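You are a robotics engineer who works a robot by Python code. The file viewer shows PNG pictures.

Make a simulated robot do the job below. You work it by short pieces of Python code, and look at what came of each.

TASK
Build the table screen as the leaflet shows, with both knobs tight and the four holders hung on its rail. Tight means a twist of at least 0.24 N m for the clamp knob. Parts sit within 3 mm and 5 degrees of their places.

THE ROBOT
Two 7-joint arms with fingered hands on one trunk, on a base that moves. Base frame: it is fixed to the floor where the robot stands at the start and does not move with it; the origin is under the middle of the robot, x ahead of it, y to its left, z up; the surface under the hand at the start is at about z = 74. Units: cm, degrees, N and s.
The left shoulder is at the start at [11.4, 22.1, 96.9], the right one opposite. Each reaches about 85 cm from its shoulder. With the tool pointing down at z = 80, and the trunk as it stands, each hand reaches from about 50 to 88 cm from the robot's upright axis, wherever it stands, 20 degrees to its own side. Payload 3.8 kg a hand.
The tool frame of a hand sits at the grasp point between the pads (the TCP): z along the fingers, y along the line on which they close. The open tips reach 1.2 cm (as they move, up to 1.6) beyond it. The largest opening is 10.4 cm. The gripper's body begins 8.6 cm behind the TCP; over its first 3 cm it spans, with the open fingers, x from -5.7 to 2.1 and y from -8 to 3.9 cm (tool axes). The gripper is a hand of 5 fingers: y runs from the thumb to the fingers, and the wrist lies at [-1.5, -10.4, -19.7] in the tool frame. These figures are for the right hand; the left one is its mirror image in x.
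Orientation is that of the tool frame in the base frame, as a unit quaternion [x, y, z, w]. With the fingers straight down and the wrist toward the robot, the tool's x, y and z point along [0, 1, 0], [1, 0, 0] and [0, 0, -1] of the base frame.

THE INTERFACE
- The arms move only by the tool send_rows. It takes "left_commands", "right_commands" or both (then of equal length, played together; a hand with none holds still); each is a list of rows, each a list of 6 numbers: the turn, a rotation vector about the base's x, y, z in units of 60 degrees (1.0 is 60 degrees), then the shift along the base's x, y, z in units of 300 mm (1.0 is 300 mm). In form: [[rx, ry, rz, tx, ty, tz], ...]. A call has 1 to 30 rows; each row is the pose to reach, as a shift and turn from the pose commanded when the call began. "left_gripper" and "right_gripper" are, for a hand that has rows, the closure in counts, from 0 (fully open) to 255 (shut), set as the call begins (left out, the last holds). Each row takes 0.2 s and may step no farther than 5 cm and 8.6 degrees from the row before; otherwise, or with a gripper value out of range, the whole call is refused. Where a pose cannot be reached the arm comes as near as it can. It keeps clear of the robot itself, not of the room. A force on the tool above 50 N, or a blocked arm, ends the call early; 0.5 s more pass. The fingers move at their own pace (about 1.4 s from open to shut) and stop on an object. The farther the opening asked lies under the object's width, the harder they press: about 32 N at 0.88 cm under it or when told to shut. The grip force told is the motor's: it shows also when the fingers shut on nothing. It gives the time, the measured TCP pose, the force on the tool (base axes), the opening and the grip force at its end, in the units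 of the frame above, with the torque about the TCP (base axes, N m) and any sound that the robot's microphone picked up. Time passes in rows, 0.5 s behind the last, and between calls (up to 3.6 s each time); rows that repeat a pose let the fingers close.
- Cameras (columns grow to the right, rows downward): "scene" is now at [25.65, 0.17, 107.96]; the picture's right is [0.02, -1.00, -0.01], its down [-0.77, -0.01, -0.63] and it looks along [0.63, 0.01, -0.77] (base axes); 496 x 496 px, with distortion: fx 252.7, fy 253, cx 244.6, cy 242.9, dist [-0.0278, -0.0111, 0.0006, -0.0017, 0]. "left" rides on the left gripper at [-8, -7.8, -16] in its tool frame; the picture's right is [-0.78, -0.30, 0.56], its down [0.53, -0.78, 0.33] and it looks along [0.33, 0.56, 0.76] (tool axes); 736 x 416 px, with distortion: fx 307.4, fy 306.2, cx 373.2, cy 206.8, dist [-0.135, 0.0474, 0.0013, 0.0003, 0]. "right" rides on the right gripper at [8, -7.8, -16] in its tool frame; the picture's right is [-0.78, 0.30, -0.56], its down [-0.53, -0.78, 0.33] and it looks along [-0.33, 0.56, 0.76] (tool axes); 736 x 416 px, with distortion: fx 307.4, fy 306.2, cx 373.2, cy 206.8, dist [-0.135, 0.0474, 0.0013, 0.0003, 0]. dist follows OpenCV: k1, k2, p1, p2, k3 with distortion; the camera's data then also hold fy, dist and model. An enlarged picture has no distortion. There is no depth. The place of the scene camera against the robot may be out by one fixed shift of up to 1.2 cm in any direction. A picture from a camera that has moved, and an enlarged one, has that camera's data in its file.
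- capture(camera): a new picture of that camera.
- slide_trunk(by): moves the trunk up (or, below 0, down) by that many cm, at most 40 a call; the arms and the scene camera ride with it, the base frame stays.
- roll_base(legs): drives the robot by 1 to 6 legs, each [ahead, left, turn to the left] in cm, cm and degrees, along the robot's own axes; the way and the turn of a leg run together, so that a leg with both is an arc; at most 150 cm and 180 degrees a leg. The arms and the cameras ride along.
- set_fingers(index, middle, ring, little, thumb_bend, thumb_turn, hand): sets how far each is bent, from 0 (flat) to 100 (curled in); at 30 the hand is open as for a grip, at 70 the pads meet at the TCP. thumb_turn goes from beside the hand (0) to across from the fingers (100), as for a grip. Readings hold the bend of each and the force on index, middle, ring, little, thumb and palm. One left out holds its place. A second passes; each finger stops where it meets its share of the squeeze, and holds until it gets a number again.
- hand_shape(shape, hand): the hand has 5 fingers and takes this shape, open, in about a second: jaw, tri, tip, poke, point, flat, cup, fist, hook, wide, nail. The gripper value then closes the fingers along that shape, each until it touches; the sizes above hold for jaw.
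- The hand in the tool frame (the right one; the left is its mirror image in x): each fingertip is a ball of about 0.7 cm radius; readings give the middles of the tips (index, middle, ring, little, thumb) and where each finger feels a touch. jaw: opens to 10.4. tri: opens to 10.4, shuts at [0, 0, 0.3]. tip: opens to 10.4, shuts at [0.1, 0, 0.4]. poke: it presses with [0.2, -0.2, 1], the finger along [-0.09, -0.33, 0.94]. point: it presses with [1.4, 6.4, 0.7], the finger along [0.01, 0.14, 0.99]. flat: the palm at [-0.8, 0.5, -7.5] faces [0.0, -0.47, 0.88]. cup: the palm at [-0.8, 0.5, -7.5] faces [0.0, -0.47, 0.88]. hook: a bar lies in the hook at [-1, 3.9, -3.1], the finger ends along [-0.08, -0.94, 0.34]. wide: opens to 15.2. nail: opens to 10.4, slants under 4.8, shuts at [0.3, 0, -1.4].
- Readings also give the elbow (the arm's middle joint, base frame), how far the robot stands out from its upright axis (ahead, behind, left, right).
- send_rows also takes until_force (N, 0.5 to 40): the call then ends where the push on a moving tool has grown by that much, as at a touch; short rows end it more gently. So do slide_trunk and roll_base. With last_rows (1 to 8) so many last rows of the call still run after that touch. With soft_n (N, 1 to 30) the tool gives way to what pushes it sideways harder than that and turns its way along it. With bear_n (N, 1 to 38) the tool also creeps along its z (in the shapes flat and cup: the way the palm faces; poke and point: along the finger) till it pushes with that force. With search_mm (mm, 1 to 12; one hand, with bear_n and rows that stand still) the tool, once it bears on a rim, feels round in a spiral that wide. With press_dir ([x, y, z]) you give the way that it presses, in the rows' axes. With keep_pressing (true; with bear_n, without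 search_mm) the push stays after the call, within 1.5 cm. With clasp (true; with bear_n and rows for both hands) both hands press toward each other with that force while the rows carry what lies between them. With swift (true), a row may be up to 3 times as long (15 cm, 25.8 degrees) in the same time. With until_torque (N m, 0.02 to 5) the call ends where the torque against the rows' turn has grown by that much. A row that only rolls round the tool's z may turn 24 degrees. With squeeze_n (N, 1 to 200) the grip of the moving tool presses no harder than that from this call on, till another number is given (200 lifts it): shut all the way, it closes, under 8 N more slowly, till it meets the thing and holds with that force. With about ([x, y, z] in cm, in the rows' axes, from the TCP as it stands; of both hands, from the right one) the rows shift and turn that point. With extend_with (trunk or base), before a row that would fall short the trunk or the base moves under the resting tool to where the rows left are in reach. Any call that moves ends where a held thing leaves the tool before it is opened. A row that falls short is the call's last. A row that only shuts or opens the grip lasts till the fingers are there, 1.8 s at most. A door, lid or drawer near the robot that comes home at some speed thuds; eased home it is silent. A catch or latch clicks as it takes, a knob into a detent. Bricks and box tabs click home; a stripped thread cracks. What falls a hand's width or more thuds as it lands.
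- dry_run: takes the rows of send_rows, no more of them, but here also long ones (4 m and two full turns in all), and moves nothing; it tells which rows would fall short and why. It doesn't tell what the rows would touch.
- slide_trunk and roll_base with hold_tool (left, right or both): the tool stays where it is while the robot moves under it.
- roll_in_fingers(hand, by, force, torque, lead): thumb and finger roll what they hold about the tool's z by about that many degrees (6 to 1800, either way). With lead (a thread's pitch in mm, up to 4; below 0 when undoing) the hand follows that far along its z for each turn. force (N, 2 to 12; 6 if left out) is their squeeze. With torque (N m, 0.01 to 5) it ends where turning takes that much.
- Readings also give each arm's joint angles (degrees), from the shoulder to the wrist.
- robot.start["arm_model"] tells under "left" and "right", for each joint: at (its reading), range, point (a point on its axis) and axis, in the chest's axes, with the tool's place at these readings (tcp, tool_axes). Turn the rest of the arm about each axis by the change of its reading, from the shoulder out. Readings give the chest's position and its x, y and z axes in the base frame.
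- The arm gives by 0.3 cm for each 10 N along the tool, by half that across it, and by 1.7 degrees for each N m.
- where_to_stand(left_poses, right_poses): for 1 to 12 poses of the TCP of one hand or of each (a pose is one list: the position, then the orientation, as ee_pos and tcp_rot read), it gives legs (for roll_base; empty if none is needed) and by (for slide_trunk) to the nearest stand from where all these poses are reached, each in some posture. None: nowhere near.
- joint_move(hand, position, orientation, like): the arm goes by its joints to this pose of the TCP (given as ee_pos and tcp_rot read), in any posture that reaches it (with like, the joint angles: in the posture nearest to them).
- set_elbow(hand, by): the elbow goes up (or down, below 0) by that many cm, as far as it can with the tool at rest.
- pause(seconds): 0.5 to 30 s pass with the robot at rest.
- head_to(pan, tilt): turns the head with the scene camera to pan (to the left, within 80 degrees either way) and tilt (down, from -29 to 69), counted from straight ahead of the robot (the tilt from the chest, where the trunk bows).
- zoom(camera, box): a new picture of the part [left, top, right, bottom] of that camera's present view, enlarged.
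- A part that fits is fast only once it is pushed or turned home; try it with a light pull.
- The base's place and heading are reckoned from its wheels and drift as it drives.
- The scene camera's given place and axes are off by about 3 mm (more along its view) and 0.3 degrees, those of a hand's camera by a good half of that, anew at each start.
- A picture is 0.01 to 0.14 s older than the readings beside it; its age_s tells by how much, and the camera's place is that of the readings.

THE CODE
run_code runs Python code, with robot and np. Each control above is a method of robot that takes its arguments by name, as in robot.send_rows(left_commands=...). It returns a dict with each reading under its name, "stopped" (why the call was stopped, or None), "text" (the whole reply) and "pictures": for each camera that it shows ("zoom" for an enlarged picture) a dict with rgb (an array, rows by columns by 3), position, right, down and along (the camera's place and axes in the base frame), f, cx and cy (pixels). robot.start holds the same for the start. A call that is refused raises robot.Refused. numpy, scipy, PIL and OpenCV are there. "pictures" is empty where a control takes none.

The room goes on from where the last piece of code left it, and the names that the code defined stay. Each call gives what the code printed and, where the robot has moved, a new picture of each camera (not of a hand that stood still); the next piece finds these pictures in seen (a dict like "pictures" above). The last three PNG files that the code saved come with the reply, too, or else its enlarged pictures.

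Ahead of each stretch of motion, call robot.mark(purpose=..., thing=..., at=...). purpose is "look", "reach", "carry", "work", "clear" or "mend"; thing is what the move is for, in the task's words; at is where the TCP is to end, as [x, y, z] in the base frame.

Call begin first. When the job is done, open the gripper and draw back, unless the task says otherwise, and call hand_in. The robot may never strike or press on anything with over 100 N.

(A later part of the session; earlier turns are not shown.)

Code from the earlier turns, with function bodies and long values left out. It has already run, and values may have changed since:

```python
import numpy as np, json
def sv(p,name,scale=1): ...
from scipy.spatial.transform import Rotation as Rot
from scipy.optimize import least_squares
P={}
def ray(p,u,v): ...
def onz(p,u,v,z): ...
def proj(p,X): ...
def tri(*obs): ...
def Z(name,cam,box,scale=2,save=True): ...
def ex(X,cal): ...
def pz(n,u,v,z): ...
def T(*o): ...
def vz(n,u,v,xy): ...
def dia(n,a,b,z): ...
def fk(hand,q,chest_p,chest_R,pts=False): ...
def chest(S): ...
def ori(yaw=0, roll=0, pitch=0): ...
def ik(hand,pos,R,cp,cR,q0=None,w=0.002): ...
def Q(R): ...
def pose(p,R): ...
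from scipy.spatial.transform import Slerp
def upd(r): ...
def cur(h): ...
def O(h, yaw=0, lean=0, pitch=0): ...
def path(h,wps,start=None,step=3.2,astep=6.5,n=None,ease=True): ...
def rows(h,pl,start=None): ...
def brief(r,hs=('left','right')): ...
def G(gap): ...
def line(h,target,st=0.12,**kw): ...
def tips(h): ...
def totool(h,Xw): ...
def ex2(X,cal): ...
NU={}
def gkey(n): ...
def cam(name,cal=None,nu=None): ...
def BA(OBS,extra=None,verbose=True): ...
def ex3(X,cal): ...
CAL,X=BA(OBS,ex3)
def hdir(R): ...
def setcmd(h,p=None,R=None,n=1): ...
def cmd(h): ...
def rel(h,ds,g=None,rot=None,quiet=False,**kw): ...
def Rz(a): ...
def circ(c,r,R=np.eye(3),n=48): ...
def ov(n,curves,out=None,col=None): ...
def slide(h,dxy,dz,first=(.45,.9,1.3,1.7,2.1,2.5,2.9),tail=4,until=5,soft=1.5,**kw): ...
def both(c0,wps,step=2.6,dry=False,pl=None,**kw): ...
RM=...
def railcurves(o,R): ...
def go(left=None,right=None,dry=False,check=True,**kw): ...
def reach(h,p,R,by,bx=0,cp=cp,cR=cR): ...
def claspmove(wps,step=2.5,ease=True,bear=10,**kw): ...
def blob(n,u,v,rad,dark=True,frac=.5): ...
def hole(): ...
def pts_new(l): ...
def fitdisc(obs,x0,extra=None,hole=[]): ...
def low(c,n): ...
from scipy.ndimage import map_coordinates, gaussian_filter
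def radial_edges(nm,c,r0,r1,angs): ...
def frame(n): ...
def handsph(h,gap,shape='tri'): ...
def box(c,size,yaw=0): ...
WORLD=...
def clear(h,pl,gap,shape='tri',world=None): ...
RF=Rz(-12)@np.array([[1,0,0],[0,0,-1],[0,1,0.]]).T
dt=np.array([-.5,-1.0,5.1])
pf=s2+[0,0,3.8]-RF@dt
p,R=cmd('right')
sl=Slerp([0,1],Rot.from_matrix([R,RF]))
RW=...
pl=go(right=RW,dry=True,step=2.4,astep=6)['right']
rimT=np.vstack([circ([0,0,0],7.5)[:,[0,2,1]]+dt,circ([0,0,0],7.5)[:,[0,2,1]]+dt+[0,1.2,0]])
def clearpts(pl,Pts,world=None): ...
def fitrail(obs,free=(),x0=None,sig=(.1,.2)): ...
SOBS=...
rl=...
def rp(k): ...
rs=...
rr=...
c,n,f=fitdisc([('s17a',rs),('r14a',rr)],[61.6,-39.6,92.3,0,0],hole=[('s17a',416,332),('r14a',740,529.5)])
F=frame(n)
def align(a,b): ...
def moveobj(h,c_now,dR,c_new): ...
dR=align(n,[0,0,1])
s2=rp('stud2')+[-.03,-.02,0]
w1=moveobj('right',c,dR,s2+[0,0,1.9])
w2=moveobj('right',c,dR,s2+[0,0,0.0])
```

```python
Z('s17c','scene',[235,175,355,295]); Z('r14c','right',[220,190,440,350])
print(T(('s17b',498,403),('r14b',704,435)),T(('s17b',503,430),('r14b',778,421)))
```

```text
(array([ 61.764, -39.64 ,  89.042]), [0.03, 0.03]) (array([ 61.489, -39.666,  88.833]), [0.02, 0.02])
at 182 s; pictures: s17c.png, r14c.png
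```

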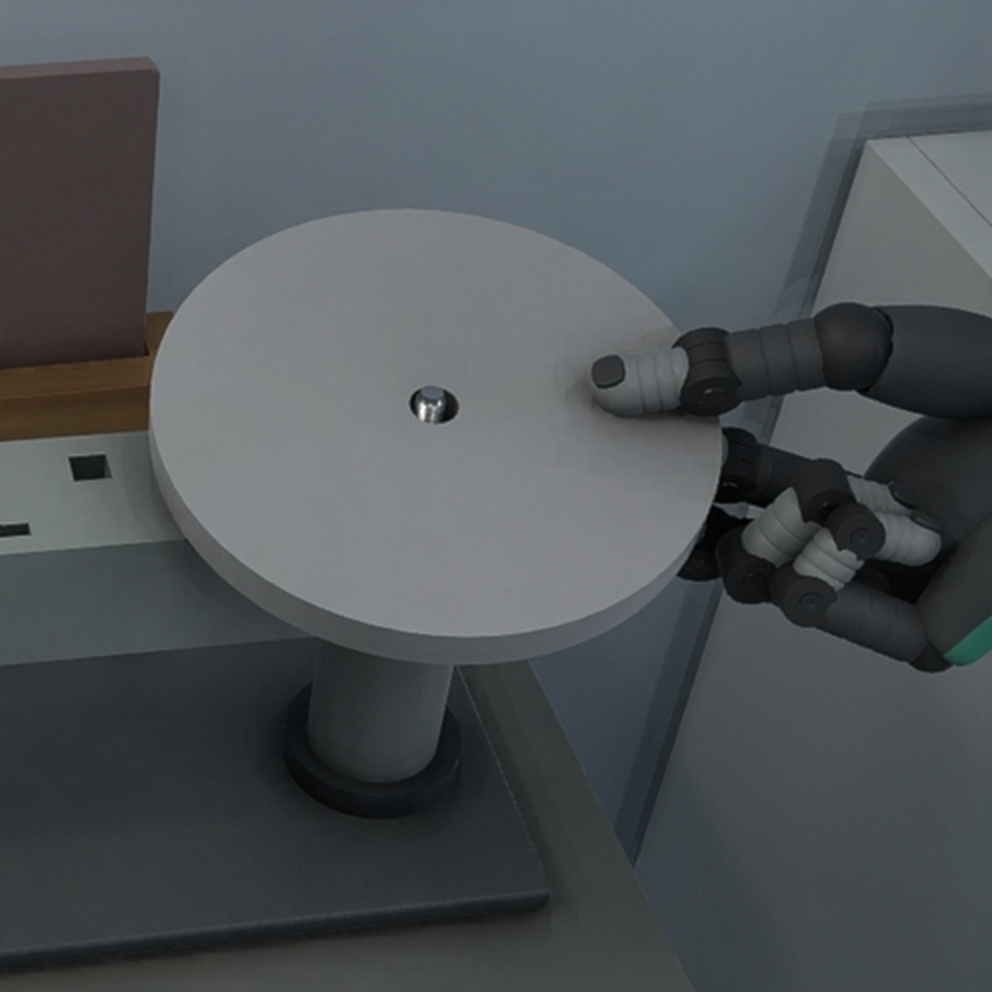

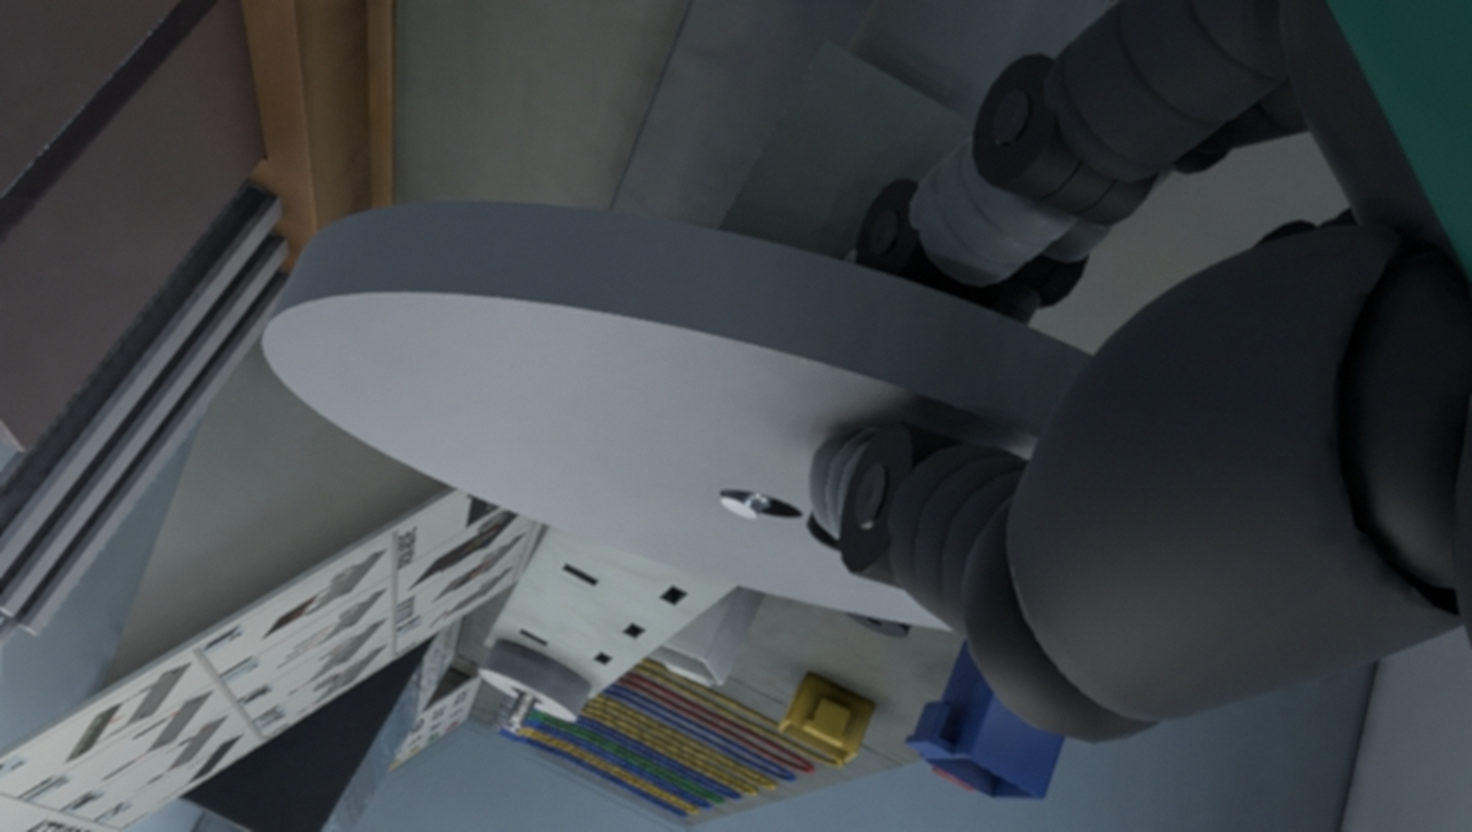

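```python
rs=[(151,400),(160,347),(195,288),(260,238),(330,215),(405,209),(480,218),(560,250),(640,301),(721,465),(707,525),(660,581),(580,620),(480,636),(380,623),(280,584),(200,519),(160,458)]
rr=[(263,340),(280,311),(330,296),(420,292),(520,299),(640,317),(760,345),(880,382),(300,389),(380,451),(470,496),(560,528),(680,568),(800,599),(900,621)]
c,n,f=fitdisc([('s17c',rs),('r14c',rr)],[61.5,-39.6,88.8,0,-.15],hole=[('s17b',503,430),('r14b',778,421)])
print(c,n,np.degrees(np.arccos(n[2])),np.abs(f).mean())
s2=np.array([61.74,-39.64,89.04])
dR=align(n,[0,0,1])
w1=moveobj('right',c,dR,[s2[0],s2[1],c[2]]); w2=moveobj('right',c,dR,[s2[0],s2[1],87.65])
print(clear('right',[w1,w2],.2))
r=go(right=[w1],step=.3,astep=2.5,ease=False,until_force=5)
Z('r14d','right',[220,190,440,350]); Z('s17d','scene',[235,175,355,295])
```

```text
[ 61.498 -39.66   88.834] [-0.189  0.037  0.981] 11.09033950275544 1.7027641174873085
{'rail': (1.2, 25), 'sp2': (3.0, 25), 'stud2': (3.3, 25)}
t 183.8 stopped: None
  right [61.25, -44.9, 87.78] F [-0.7, 0.1, -1.9] M [-0.09, 0.03, 0.0] gap 0.01 gf 26.0 ff [18.0, 11.3, 0.0, 0.0, 27.9, 0.2]
   > right_touch: [[0.93, -0.02, 0.49], [-1.37, 0.22, 0.44], -, -, [0.1, -1.06, 0.35]]
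   > right joints allow a turn about the tool's z of: [40.0, -170.0]
  err right [ 0.089 -0.213 -0.023] 0.23 q [49.3, 38.2, -13.6, 69.9, 94.0, -92.9, 112.9]
at 184 s; pictures: scene, right, r14d.png, s17d.png
```

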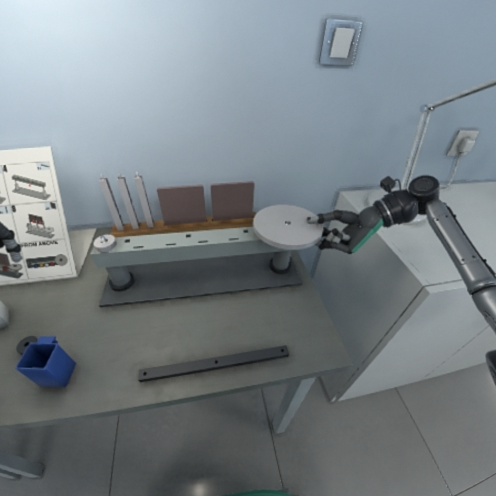

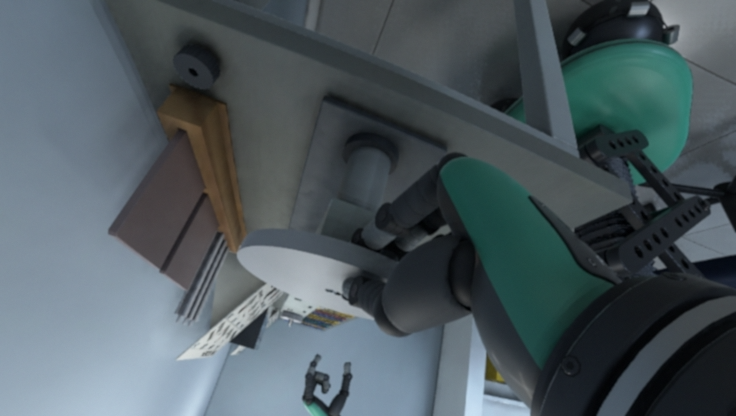

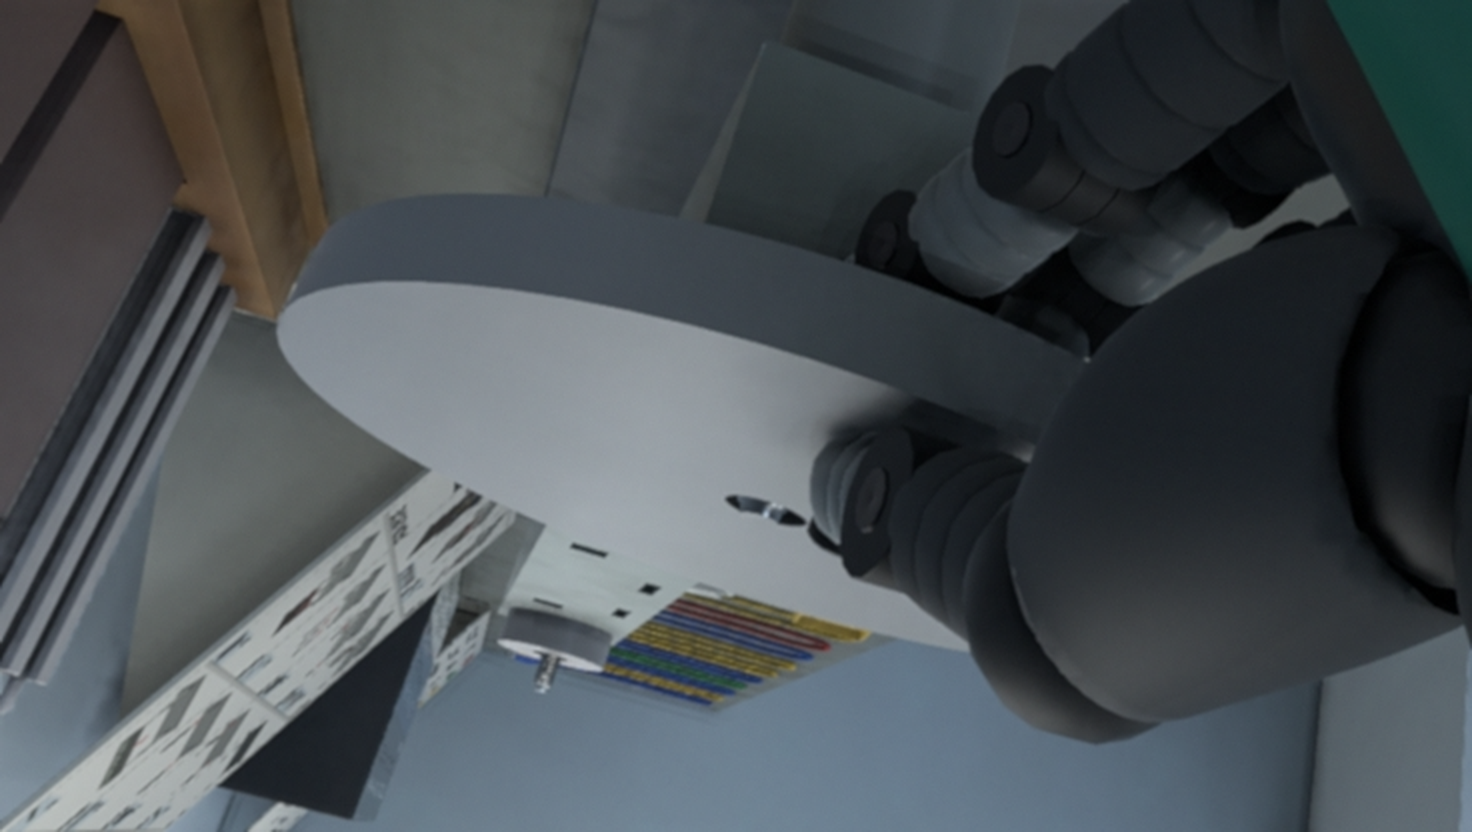

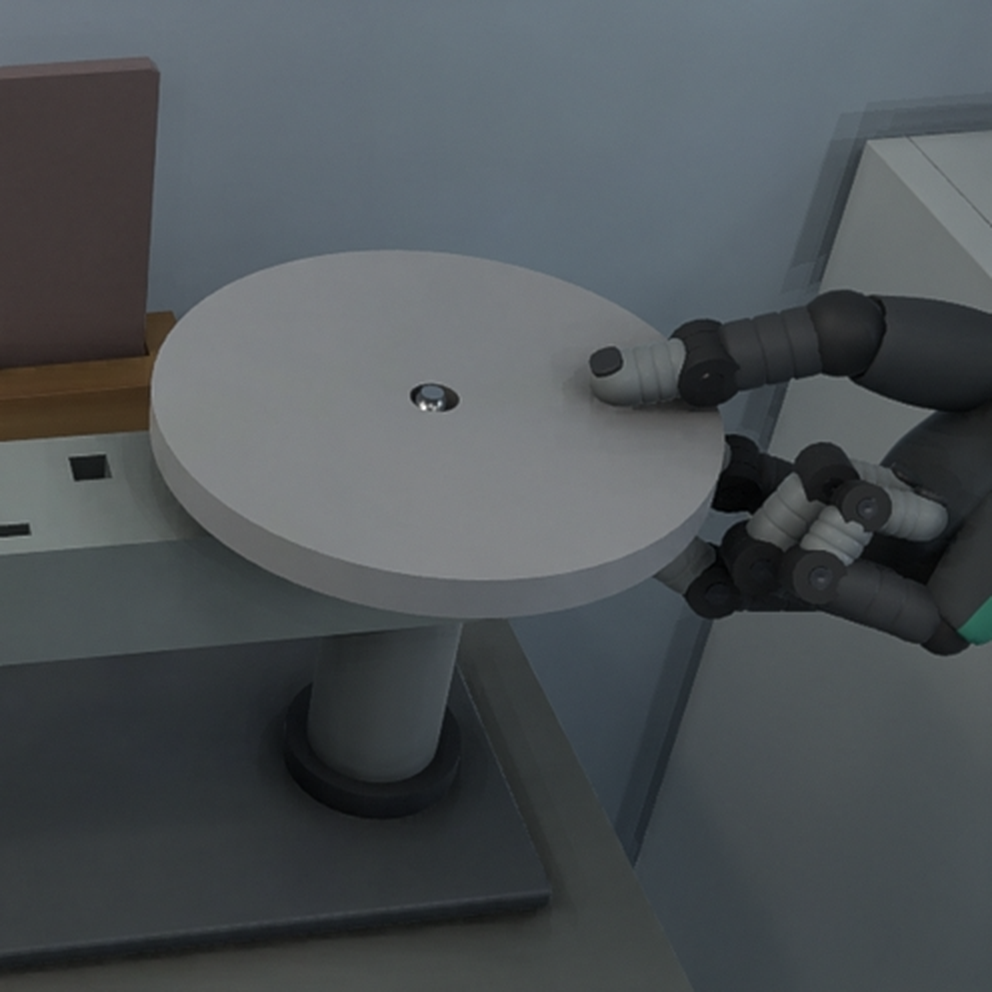

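```python
r=rel('right',[[0,.07,-.12*i] for i in range(1,13)],until_force=3.5)
Z('s17e','scene',[235,175,355,295])
```

```text
t 186.3 stopped: stopped in row 10 (right hand): the force on the tool changed by as much as was asked; the commanded pose now lies on the row's line, as far along as the tool got
  right [61.23, -44.76, 86.9] F [-1.2, 0.3, 0.5] M [0.0, 0.02, 0.01] gap 0.01 gf 25.7 ff [16.4, 9.8, 0.0, 0.0, 26.6, 0.0]
   > right_touch: [[0.72, -0.24, 0.34], [-0.65, 0.14, 0.37], -, -, [-0.05, -1.24, 0.27]]
   > right joints allow a turn about the tool's z of: [40.0, -170.0]
   > stopped in row 10 (right hand): the force on the tool changed by as much as was asked; the commanded pose now lies on the row's line, as far along as the tool got
at 186 s; pictures: scene, right, s17e.png
```

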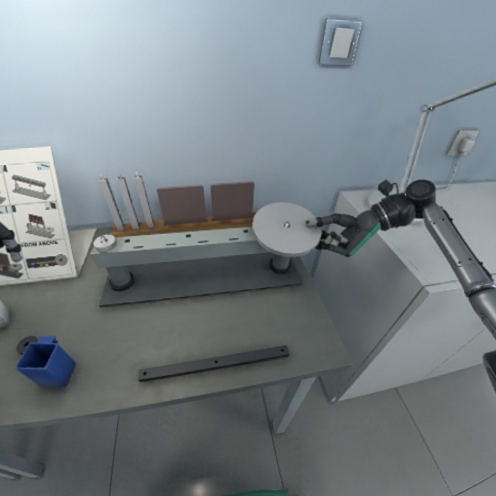

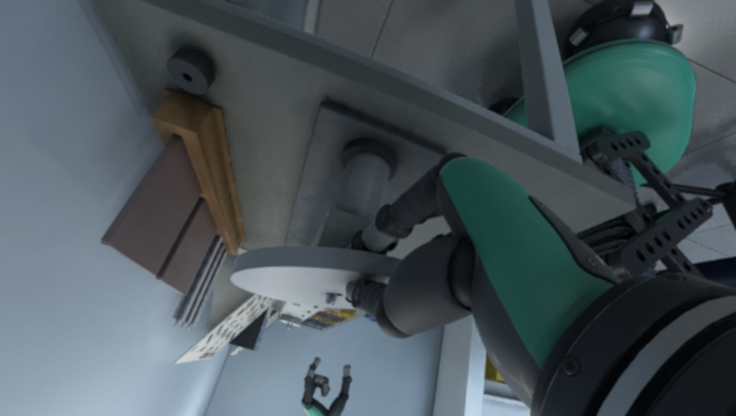

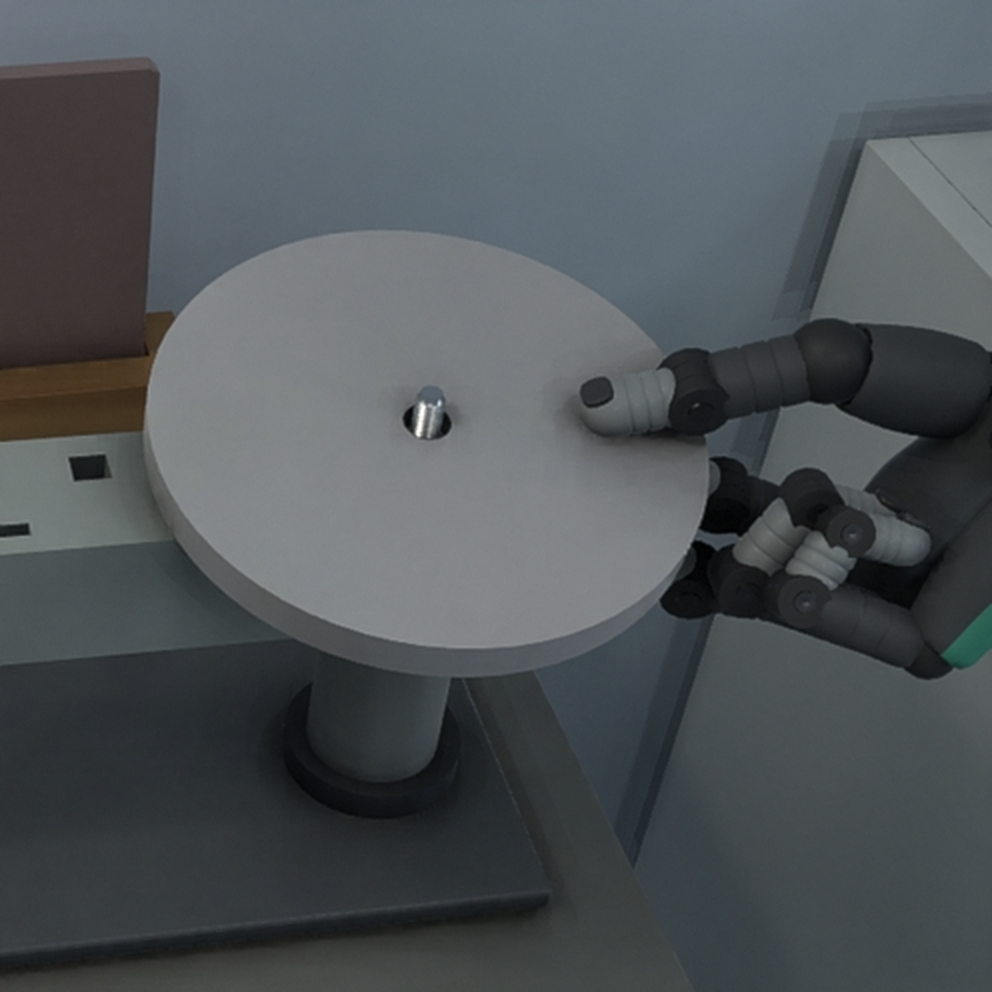

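```python
robot.mark(purpose='clear',thing='large disc',at=[60,-51,87])
r=rel('right',[[0,0,0]]*3,g=G(4.2))
p,R=cmd('right')
r=go(right=[(p-5.5*R[:,2]*[1,1,0],R)],step=1.6)
Z('s17f','scene',[235,175,355,295]); Z('r14e','right',[200,170,420,330])
```

```text
t 188.3 stopped: None
  right [61.18, -44.75, 86.9] F [0.8, 0.0, 0.7] M [0.01, -0.01, 0.04] gap 4.32 gf 0.0 ff [0.0, 0.1, 0.0, 0.0, 0.0, 0.0]
   > left_mean force: [0.0, -0.13, 0.17]
   > right_mean force: [-0.11, -0.06, -0.5]
   > right joints allow a turn about the tool's z of: [40.0, -170.0]
t 189.9 stopped: None
  right [60.06, -50.03, 86.96] F [-0.8, 0.4, -0.4] M [-0.04, -0.02, -0.02] gap 4.32 gf 0.0 ff [0.0, 0.0, 0.0, 0.0, 0.0, 0.0]
   > right joints allow a turn about the tool's z of: [30.0, -160.0]
  err right [0.018 0.098 0.06 ] 0.11 q [48.6, 41.5, -11.0, 64.6, 95.9, -96.5, 106.8]
at 190 s; pictures: scene, right, s17f.png, r14e.png
```

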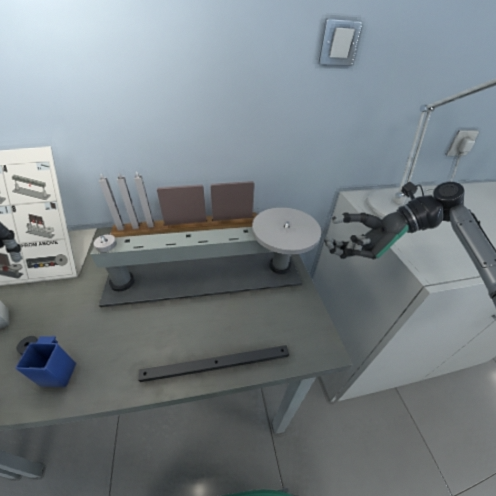

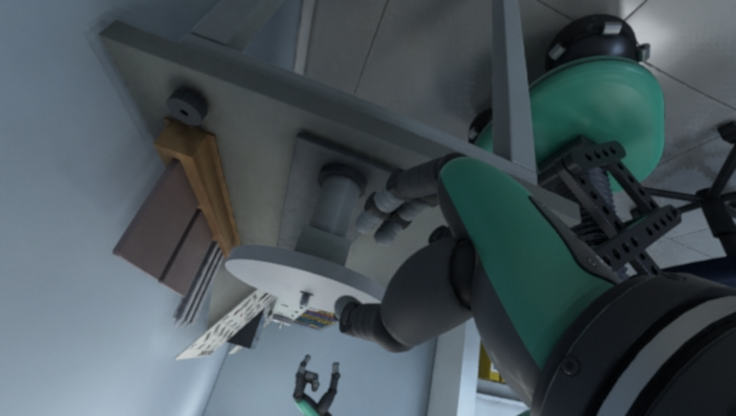

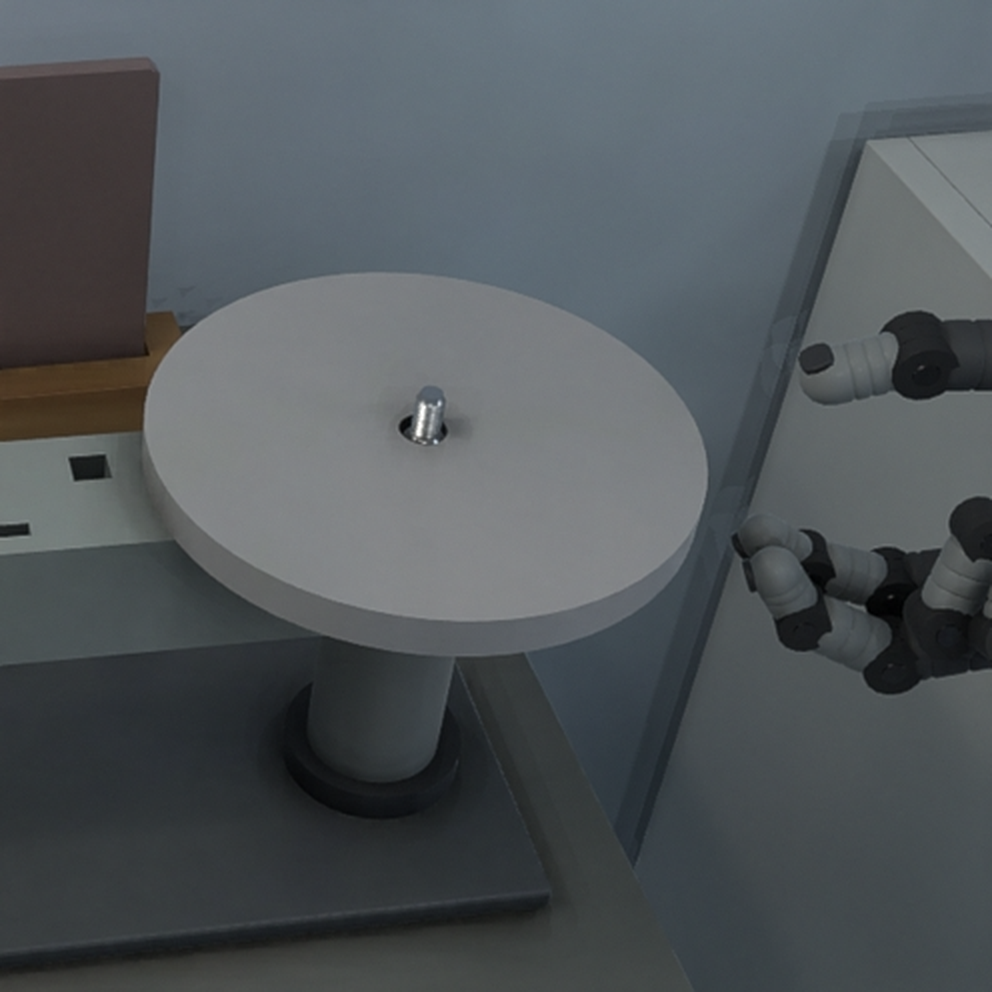

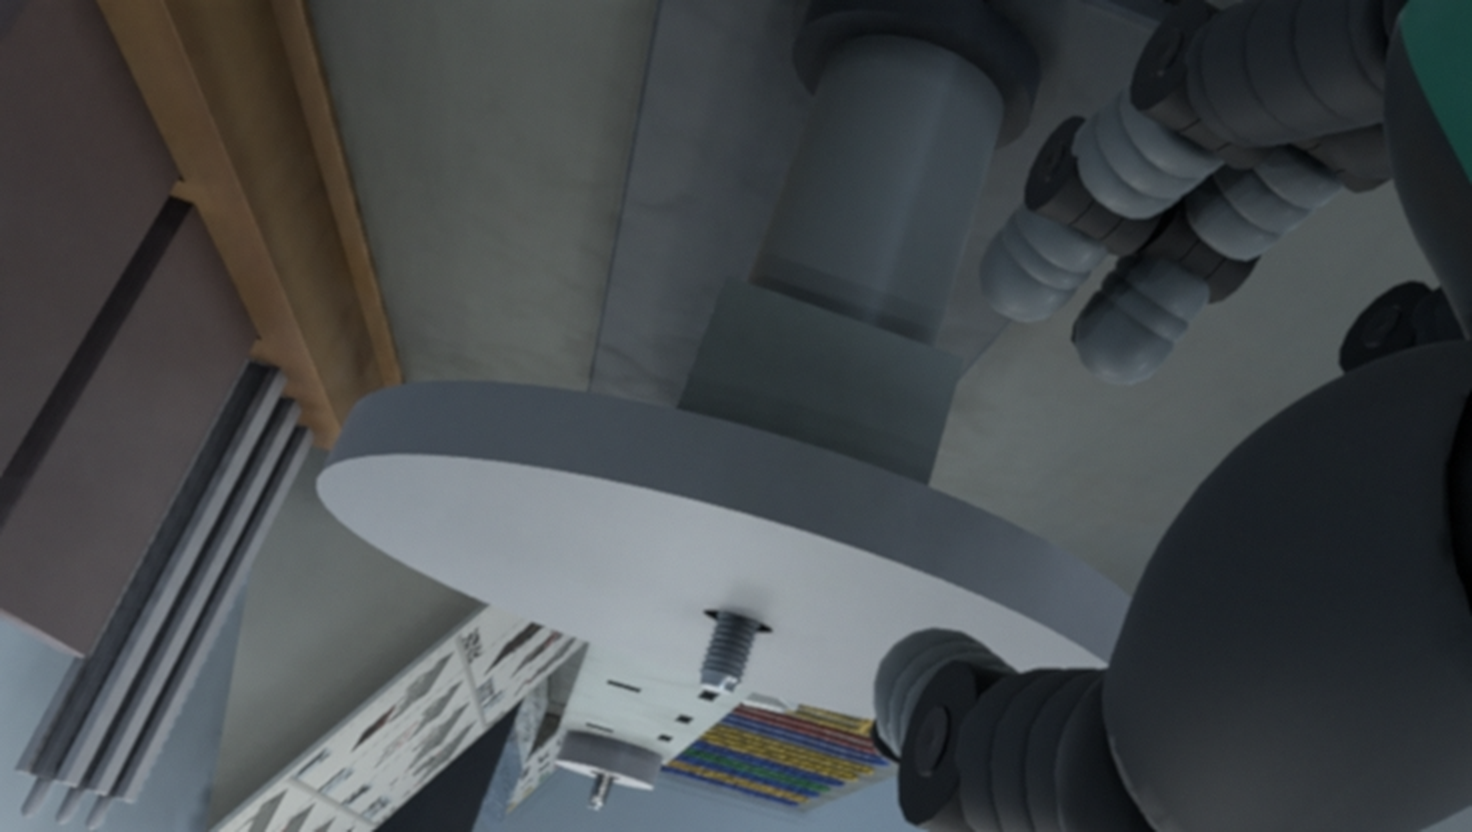

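```python
# pitch from an earlier close picture
cc=cam('r3d'); top=pz('r3d',1088,513,89.0); g=np.asarray(P['r3d']['rgb']).astype(float).mean(2)
vd=cc['position']-top; vd[2]=0; vd/=np.linalg.norm(vd)
zs=np.arange(88.8,87.75,-.004); pr=0
for a in range(-40,41,5):
    uv=proj(cc,np.c_[np.tile((top+.39*(Rz(a)@vd))[:2],(len(zs),1)),zs]); pr=pr+map_coordinates(g,[uv[:,1],uv[:,0]],order=1)
pr=pr-gaussian_filter(pr,30); ps=np.arange(.08,.25,.002); print('pitch',ps[np.argmax([abs((pr*np.exp(2j*np.pi*zs/q)).sum()) for q in ps])])
kn=pz('l17b',*blob('l17b',*proj(cam('l17b'),X['knA']+[-.3,-.2,0])[0],60,frac=.45),75.92); print(kn)
robot.mark(purpose='reach',thing='first knob',at=[float(kn[0]),float(kn[1]),75.5])
RK=O('left',0,0)
p,R=cmd('right'); RD=O('right',0,0); sl=Slerp([0,1],Rot.from_matrix([R,RD]))
RW=[(p+[-.5,-1.5,6],R),((58,-48,99),sl(.6).as_matrix()),((60,-42,98),RD)]
print(clear('right',go(right=RW,dry=True)['right'],4.2,world=dict(WORLD,disc=box([61.7,-39.6,87.25],[15,15,1.2]))))
r=go(left=[((kn[0]+.3,kn[1]-.5,85),RK),((kn[0]+.1,kn[1],80),RK)],right=RW,lg=G(5))
Z('l18a','left',[340,210,480,350])
```

```text
pitch 0.12600000000000006
[45.527 12.483 75.92 ]
25 ['every row is in reach']
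{'disc': (2.2, 25)}
t 195.3 stopped: None
  left [45.57, 12.39, 79.93] F [0.4, 0.1, 0.4] M [0.01, 0.04, 0.0] gap 4.94 gf 0.1 ff [0.0, 0.0, 0.0, 0.0, 0.1, 0.0]
  right [59.91, -42.0, 97.91] F [0.5, 0.8, -0.6] M [0.01, 0.03, 0.02] gap 4.32 gf 0.0 ff [0.0, 0.0, 0.0, 0.0, 0.0, 0.0]
   > left joints allow a turn about the tool's z of: [200.0, -130.0]
   > right joints allow a turn about the tool's z of: [130.0, -120.0]
  err left [-0.057 -0.093 -0.07 ] 0.16 q [39.0, 94.7, -46.8, 126.9, 52.2, -43.7, 50.4]
  err right [-0.09  0.   -0.09] 0.18 q [79.1, 46.7, -47.4, 103.9, 52.4, -91.9, 42.5]
at 195 s; pictures: scene, right, left, l18a.png
```

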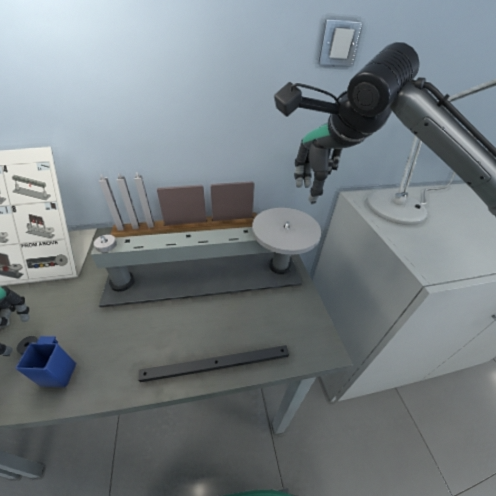

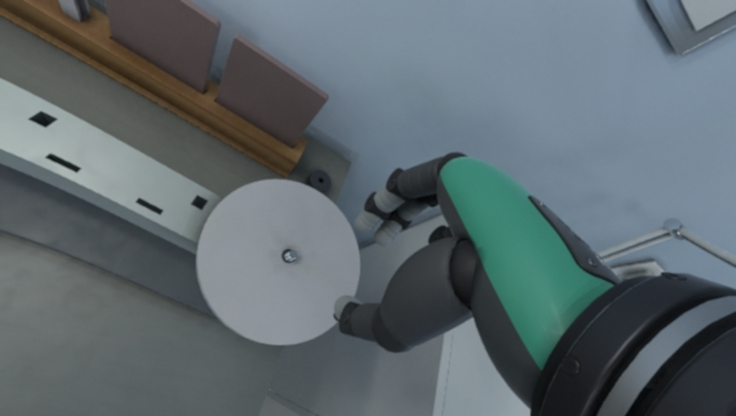

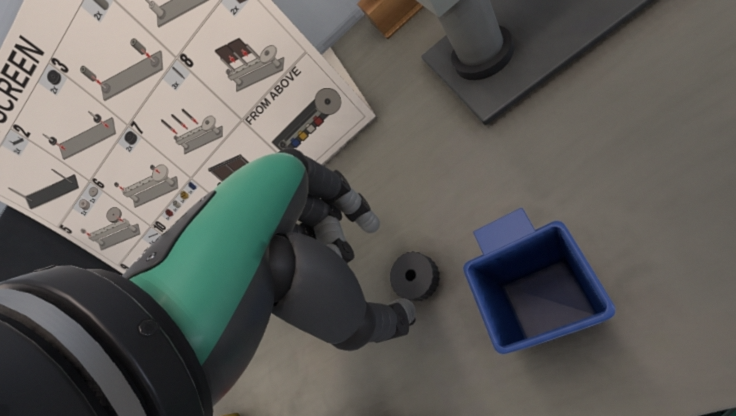

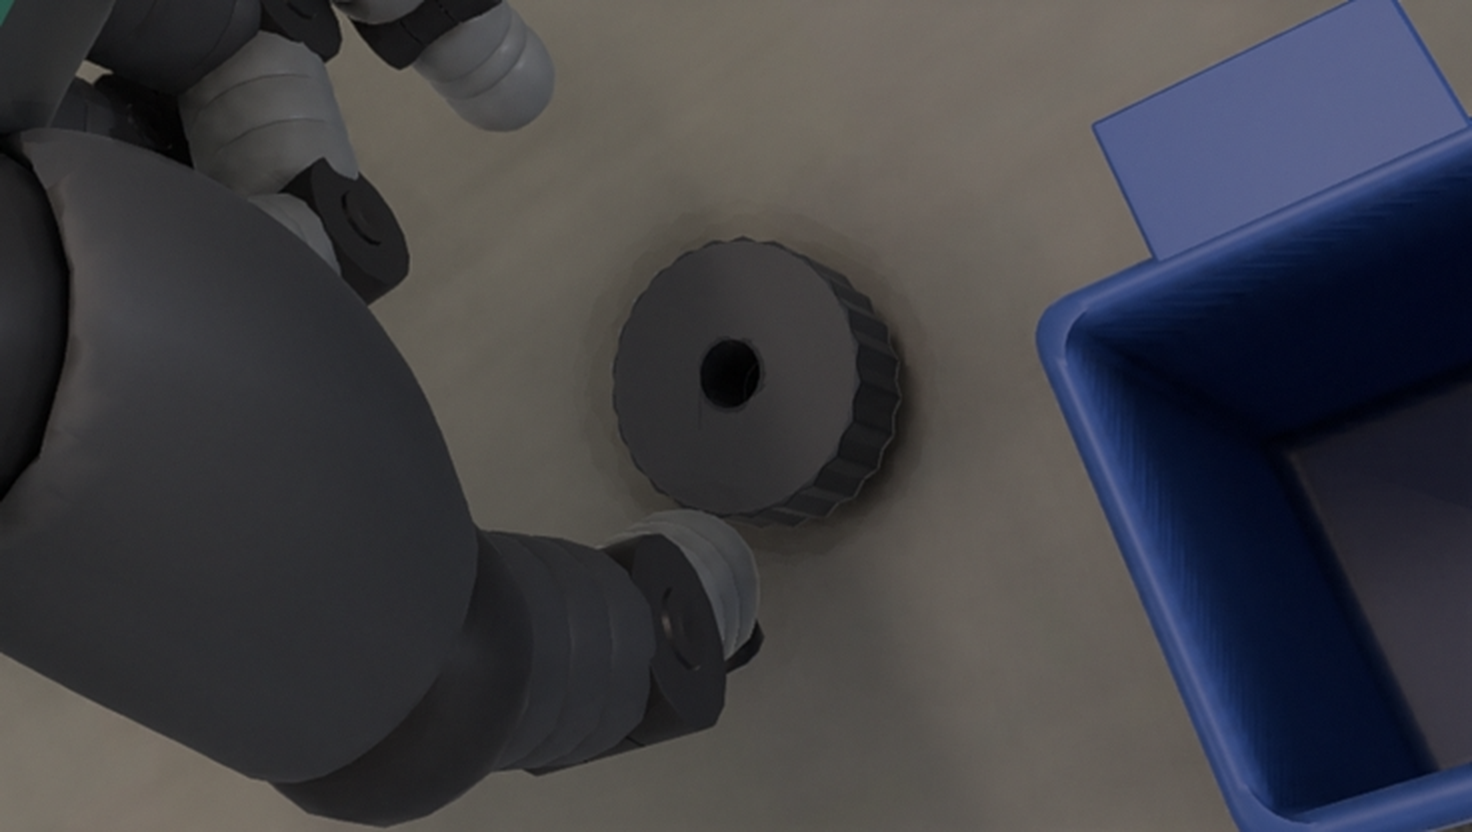

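```python
Z('l18b','left',[440,190,640,370],save=False); Z('r15a','right',[0,80,400,360],save=False)
kn=pz('l18a',732,374,75.92); print(kn)
r=go(left=[((kn[0]+.1,kn[1],75.52),RK)],step=1.3,until_force=4)
r=rel('left',[[0,0,0]]*2,g=255,squeeze_n=7)
Z('l18c','left',[340,220,430,310])
```

```text
[45.326 12.488 75.92 ]
t 197.4 stopped: None
  left [45.36, 12.31, 75.71] F [-0.8, -0.2, 0.0] M [0.06, 0.02, 0.04] gap 4.94 gf 0.1 ff [0.1, 0.0, 0.0, 0.1, 0.1, 0.1]
   > left joints allow a turn about the tool's z of: [20.0, -130.0]
  err left [-0.066 -0.178  0.19 ] 0.16 q [35.6, 90.8, -50.1, 123.8, 43.4, -40.7, 54.3]
t 198.9 stopped: None
  left [45.31, 12.35, 75.68] F [0.2, -0.9, 0.1] M [0.01, -0.01, 0.01] gap 3.08 gf 7.5 ff [6.9, 0.0, 0.0, 0.0, 6.9, 0.0]
   > left_mean force: [-0.17, -0.09, 0.15]
   > left_touch: [[0.02, 1.51, 0.37], -, -, -, [-0.11, -1.68, 0.28]]
   > right_mean force: [-0.12, -0.05, 0.11]
   > left joints allow a turn about the tool's z of: [20.0, -130.0]
at 199 s; pictures: scene, left, l18c.png
```

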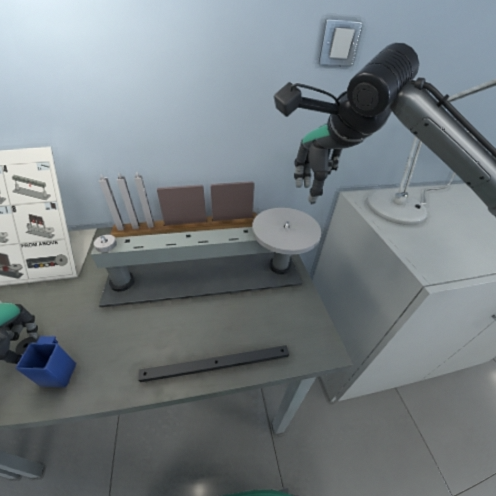

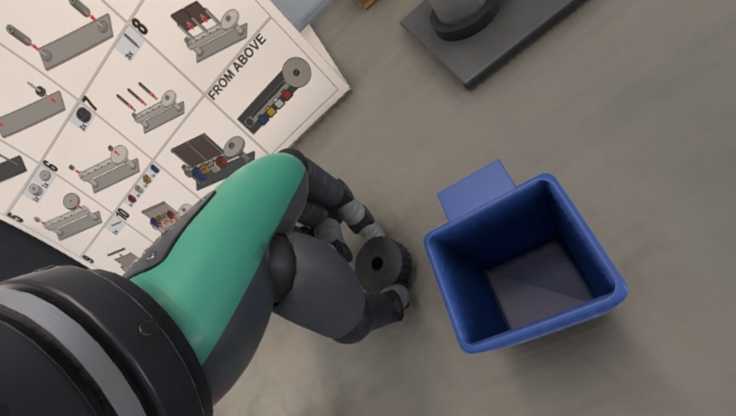

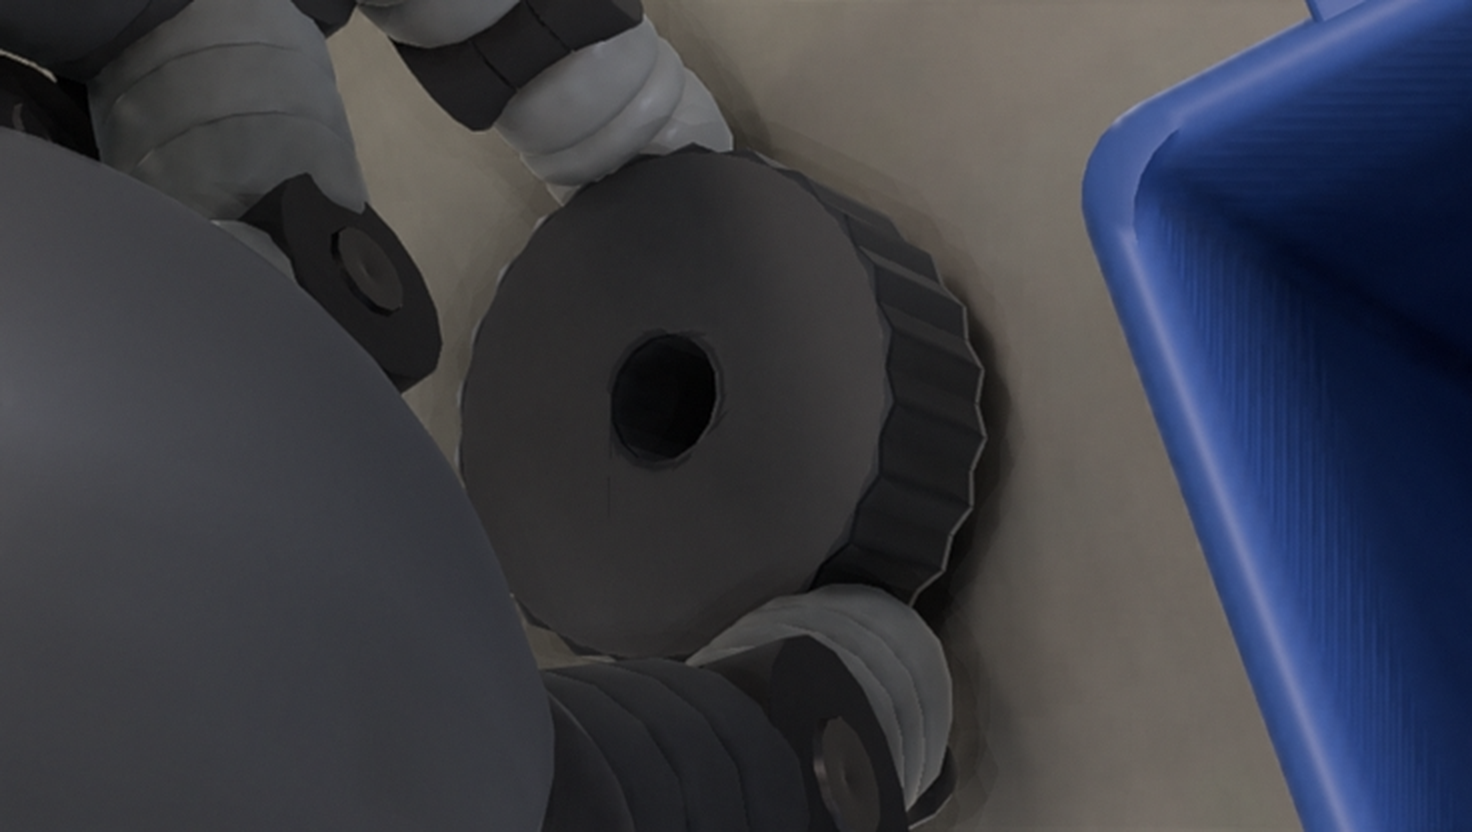

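```python
Z('l18d','left',[410,140,660,370],save=False)
kt=totool('left',pz('l18c',666,398,75.92)); print(kt)
Rk=cur('left')[1].copy(); kax=Rk.T@np.array([0,0,1.]); print(kax)
s1=rp('stud1'); print(s1)
robot.mark(purpose='carry',thing='first knob',at=[60.1,-1.8,90.4])
p,R=cmd('left'); t1=s1+[0,2.0,2.6]-Rk@kt
r=go(left=[(p+[0,.3,5],R),(p+[3,-1,13],R),(t1+[-3,2.5,1],Rk),(t1,Rk)])
Z('l19a','left',[350,220,470,320]); Z('s18a','scene',[70,205,135,270])
```

```text
[ 0.234 -0.143 -0.24 ]
[ 0.  0. -1.]
[60.092 -1.771 89.014]
t 201.9 stopped: None
  left [60.12, -0.01, 91.52] F [-0.2, -0.3, 0.2] M [0.03, 0.03, -0.01] gap 2.9 gf 7.1 ff [6.7, 0.0, 0.0, 0.0, 6.8, 0.0]
   > left_touch: [[0.09, 1.58, 0.49], -, -, -, [-0.13, -1.74, 0.32]]
   > left joints allow a turn about the tool's z of: [130.0, -140.0]
  err left [-0.115 -0.005  0.146] 0.11 q [67.7, 47.0, -43.9, 103.6, 47.1, -84.5, 38.2]
at 202 s; pictures: scene, left, l19a.png, s18a.png
```

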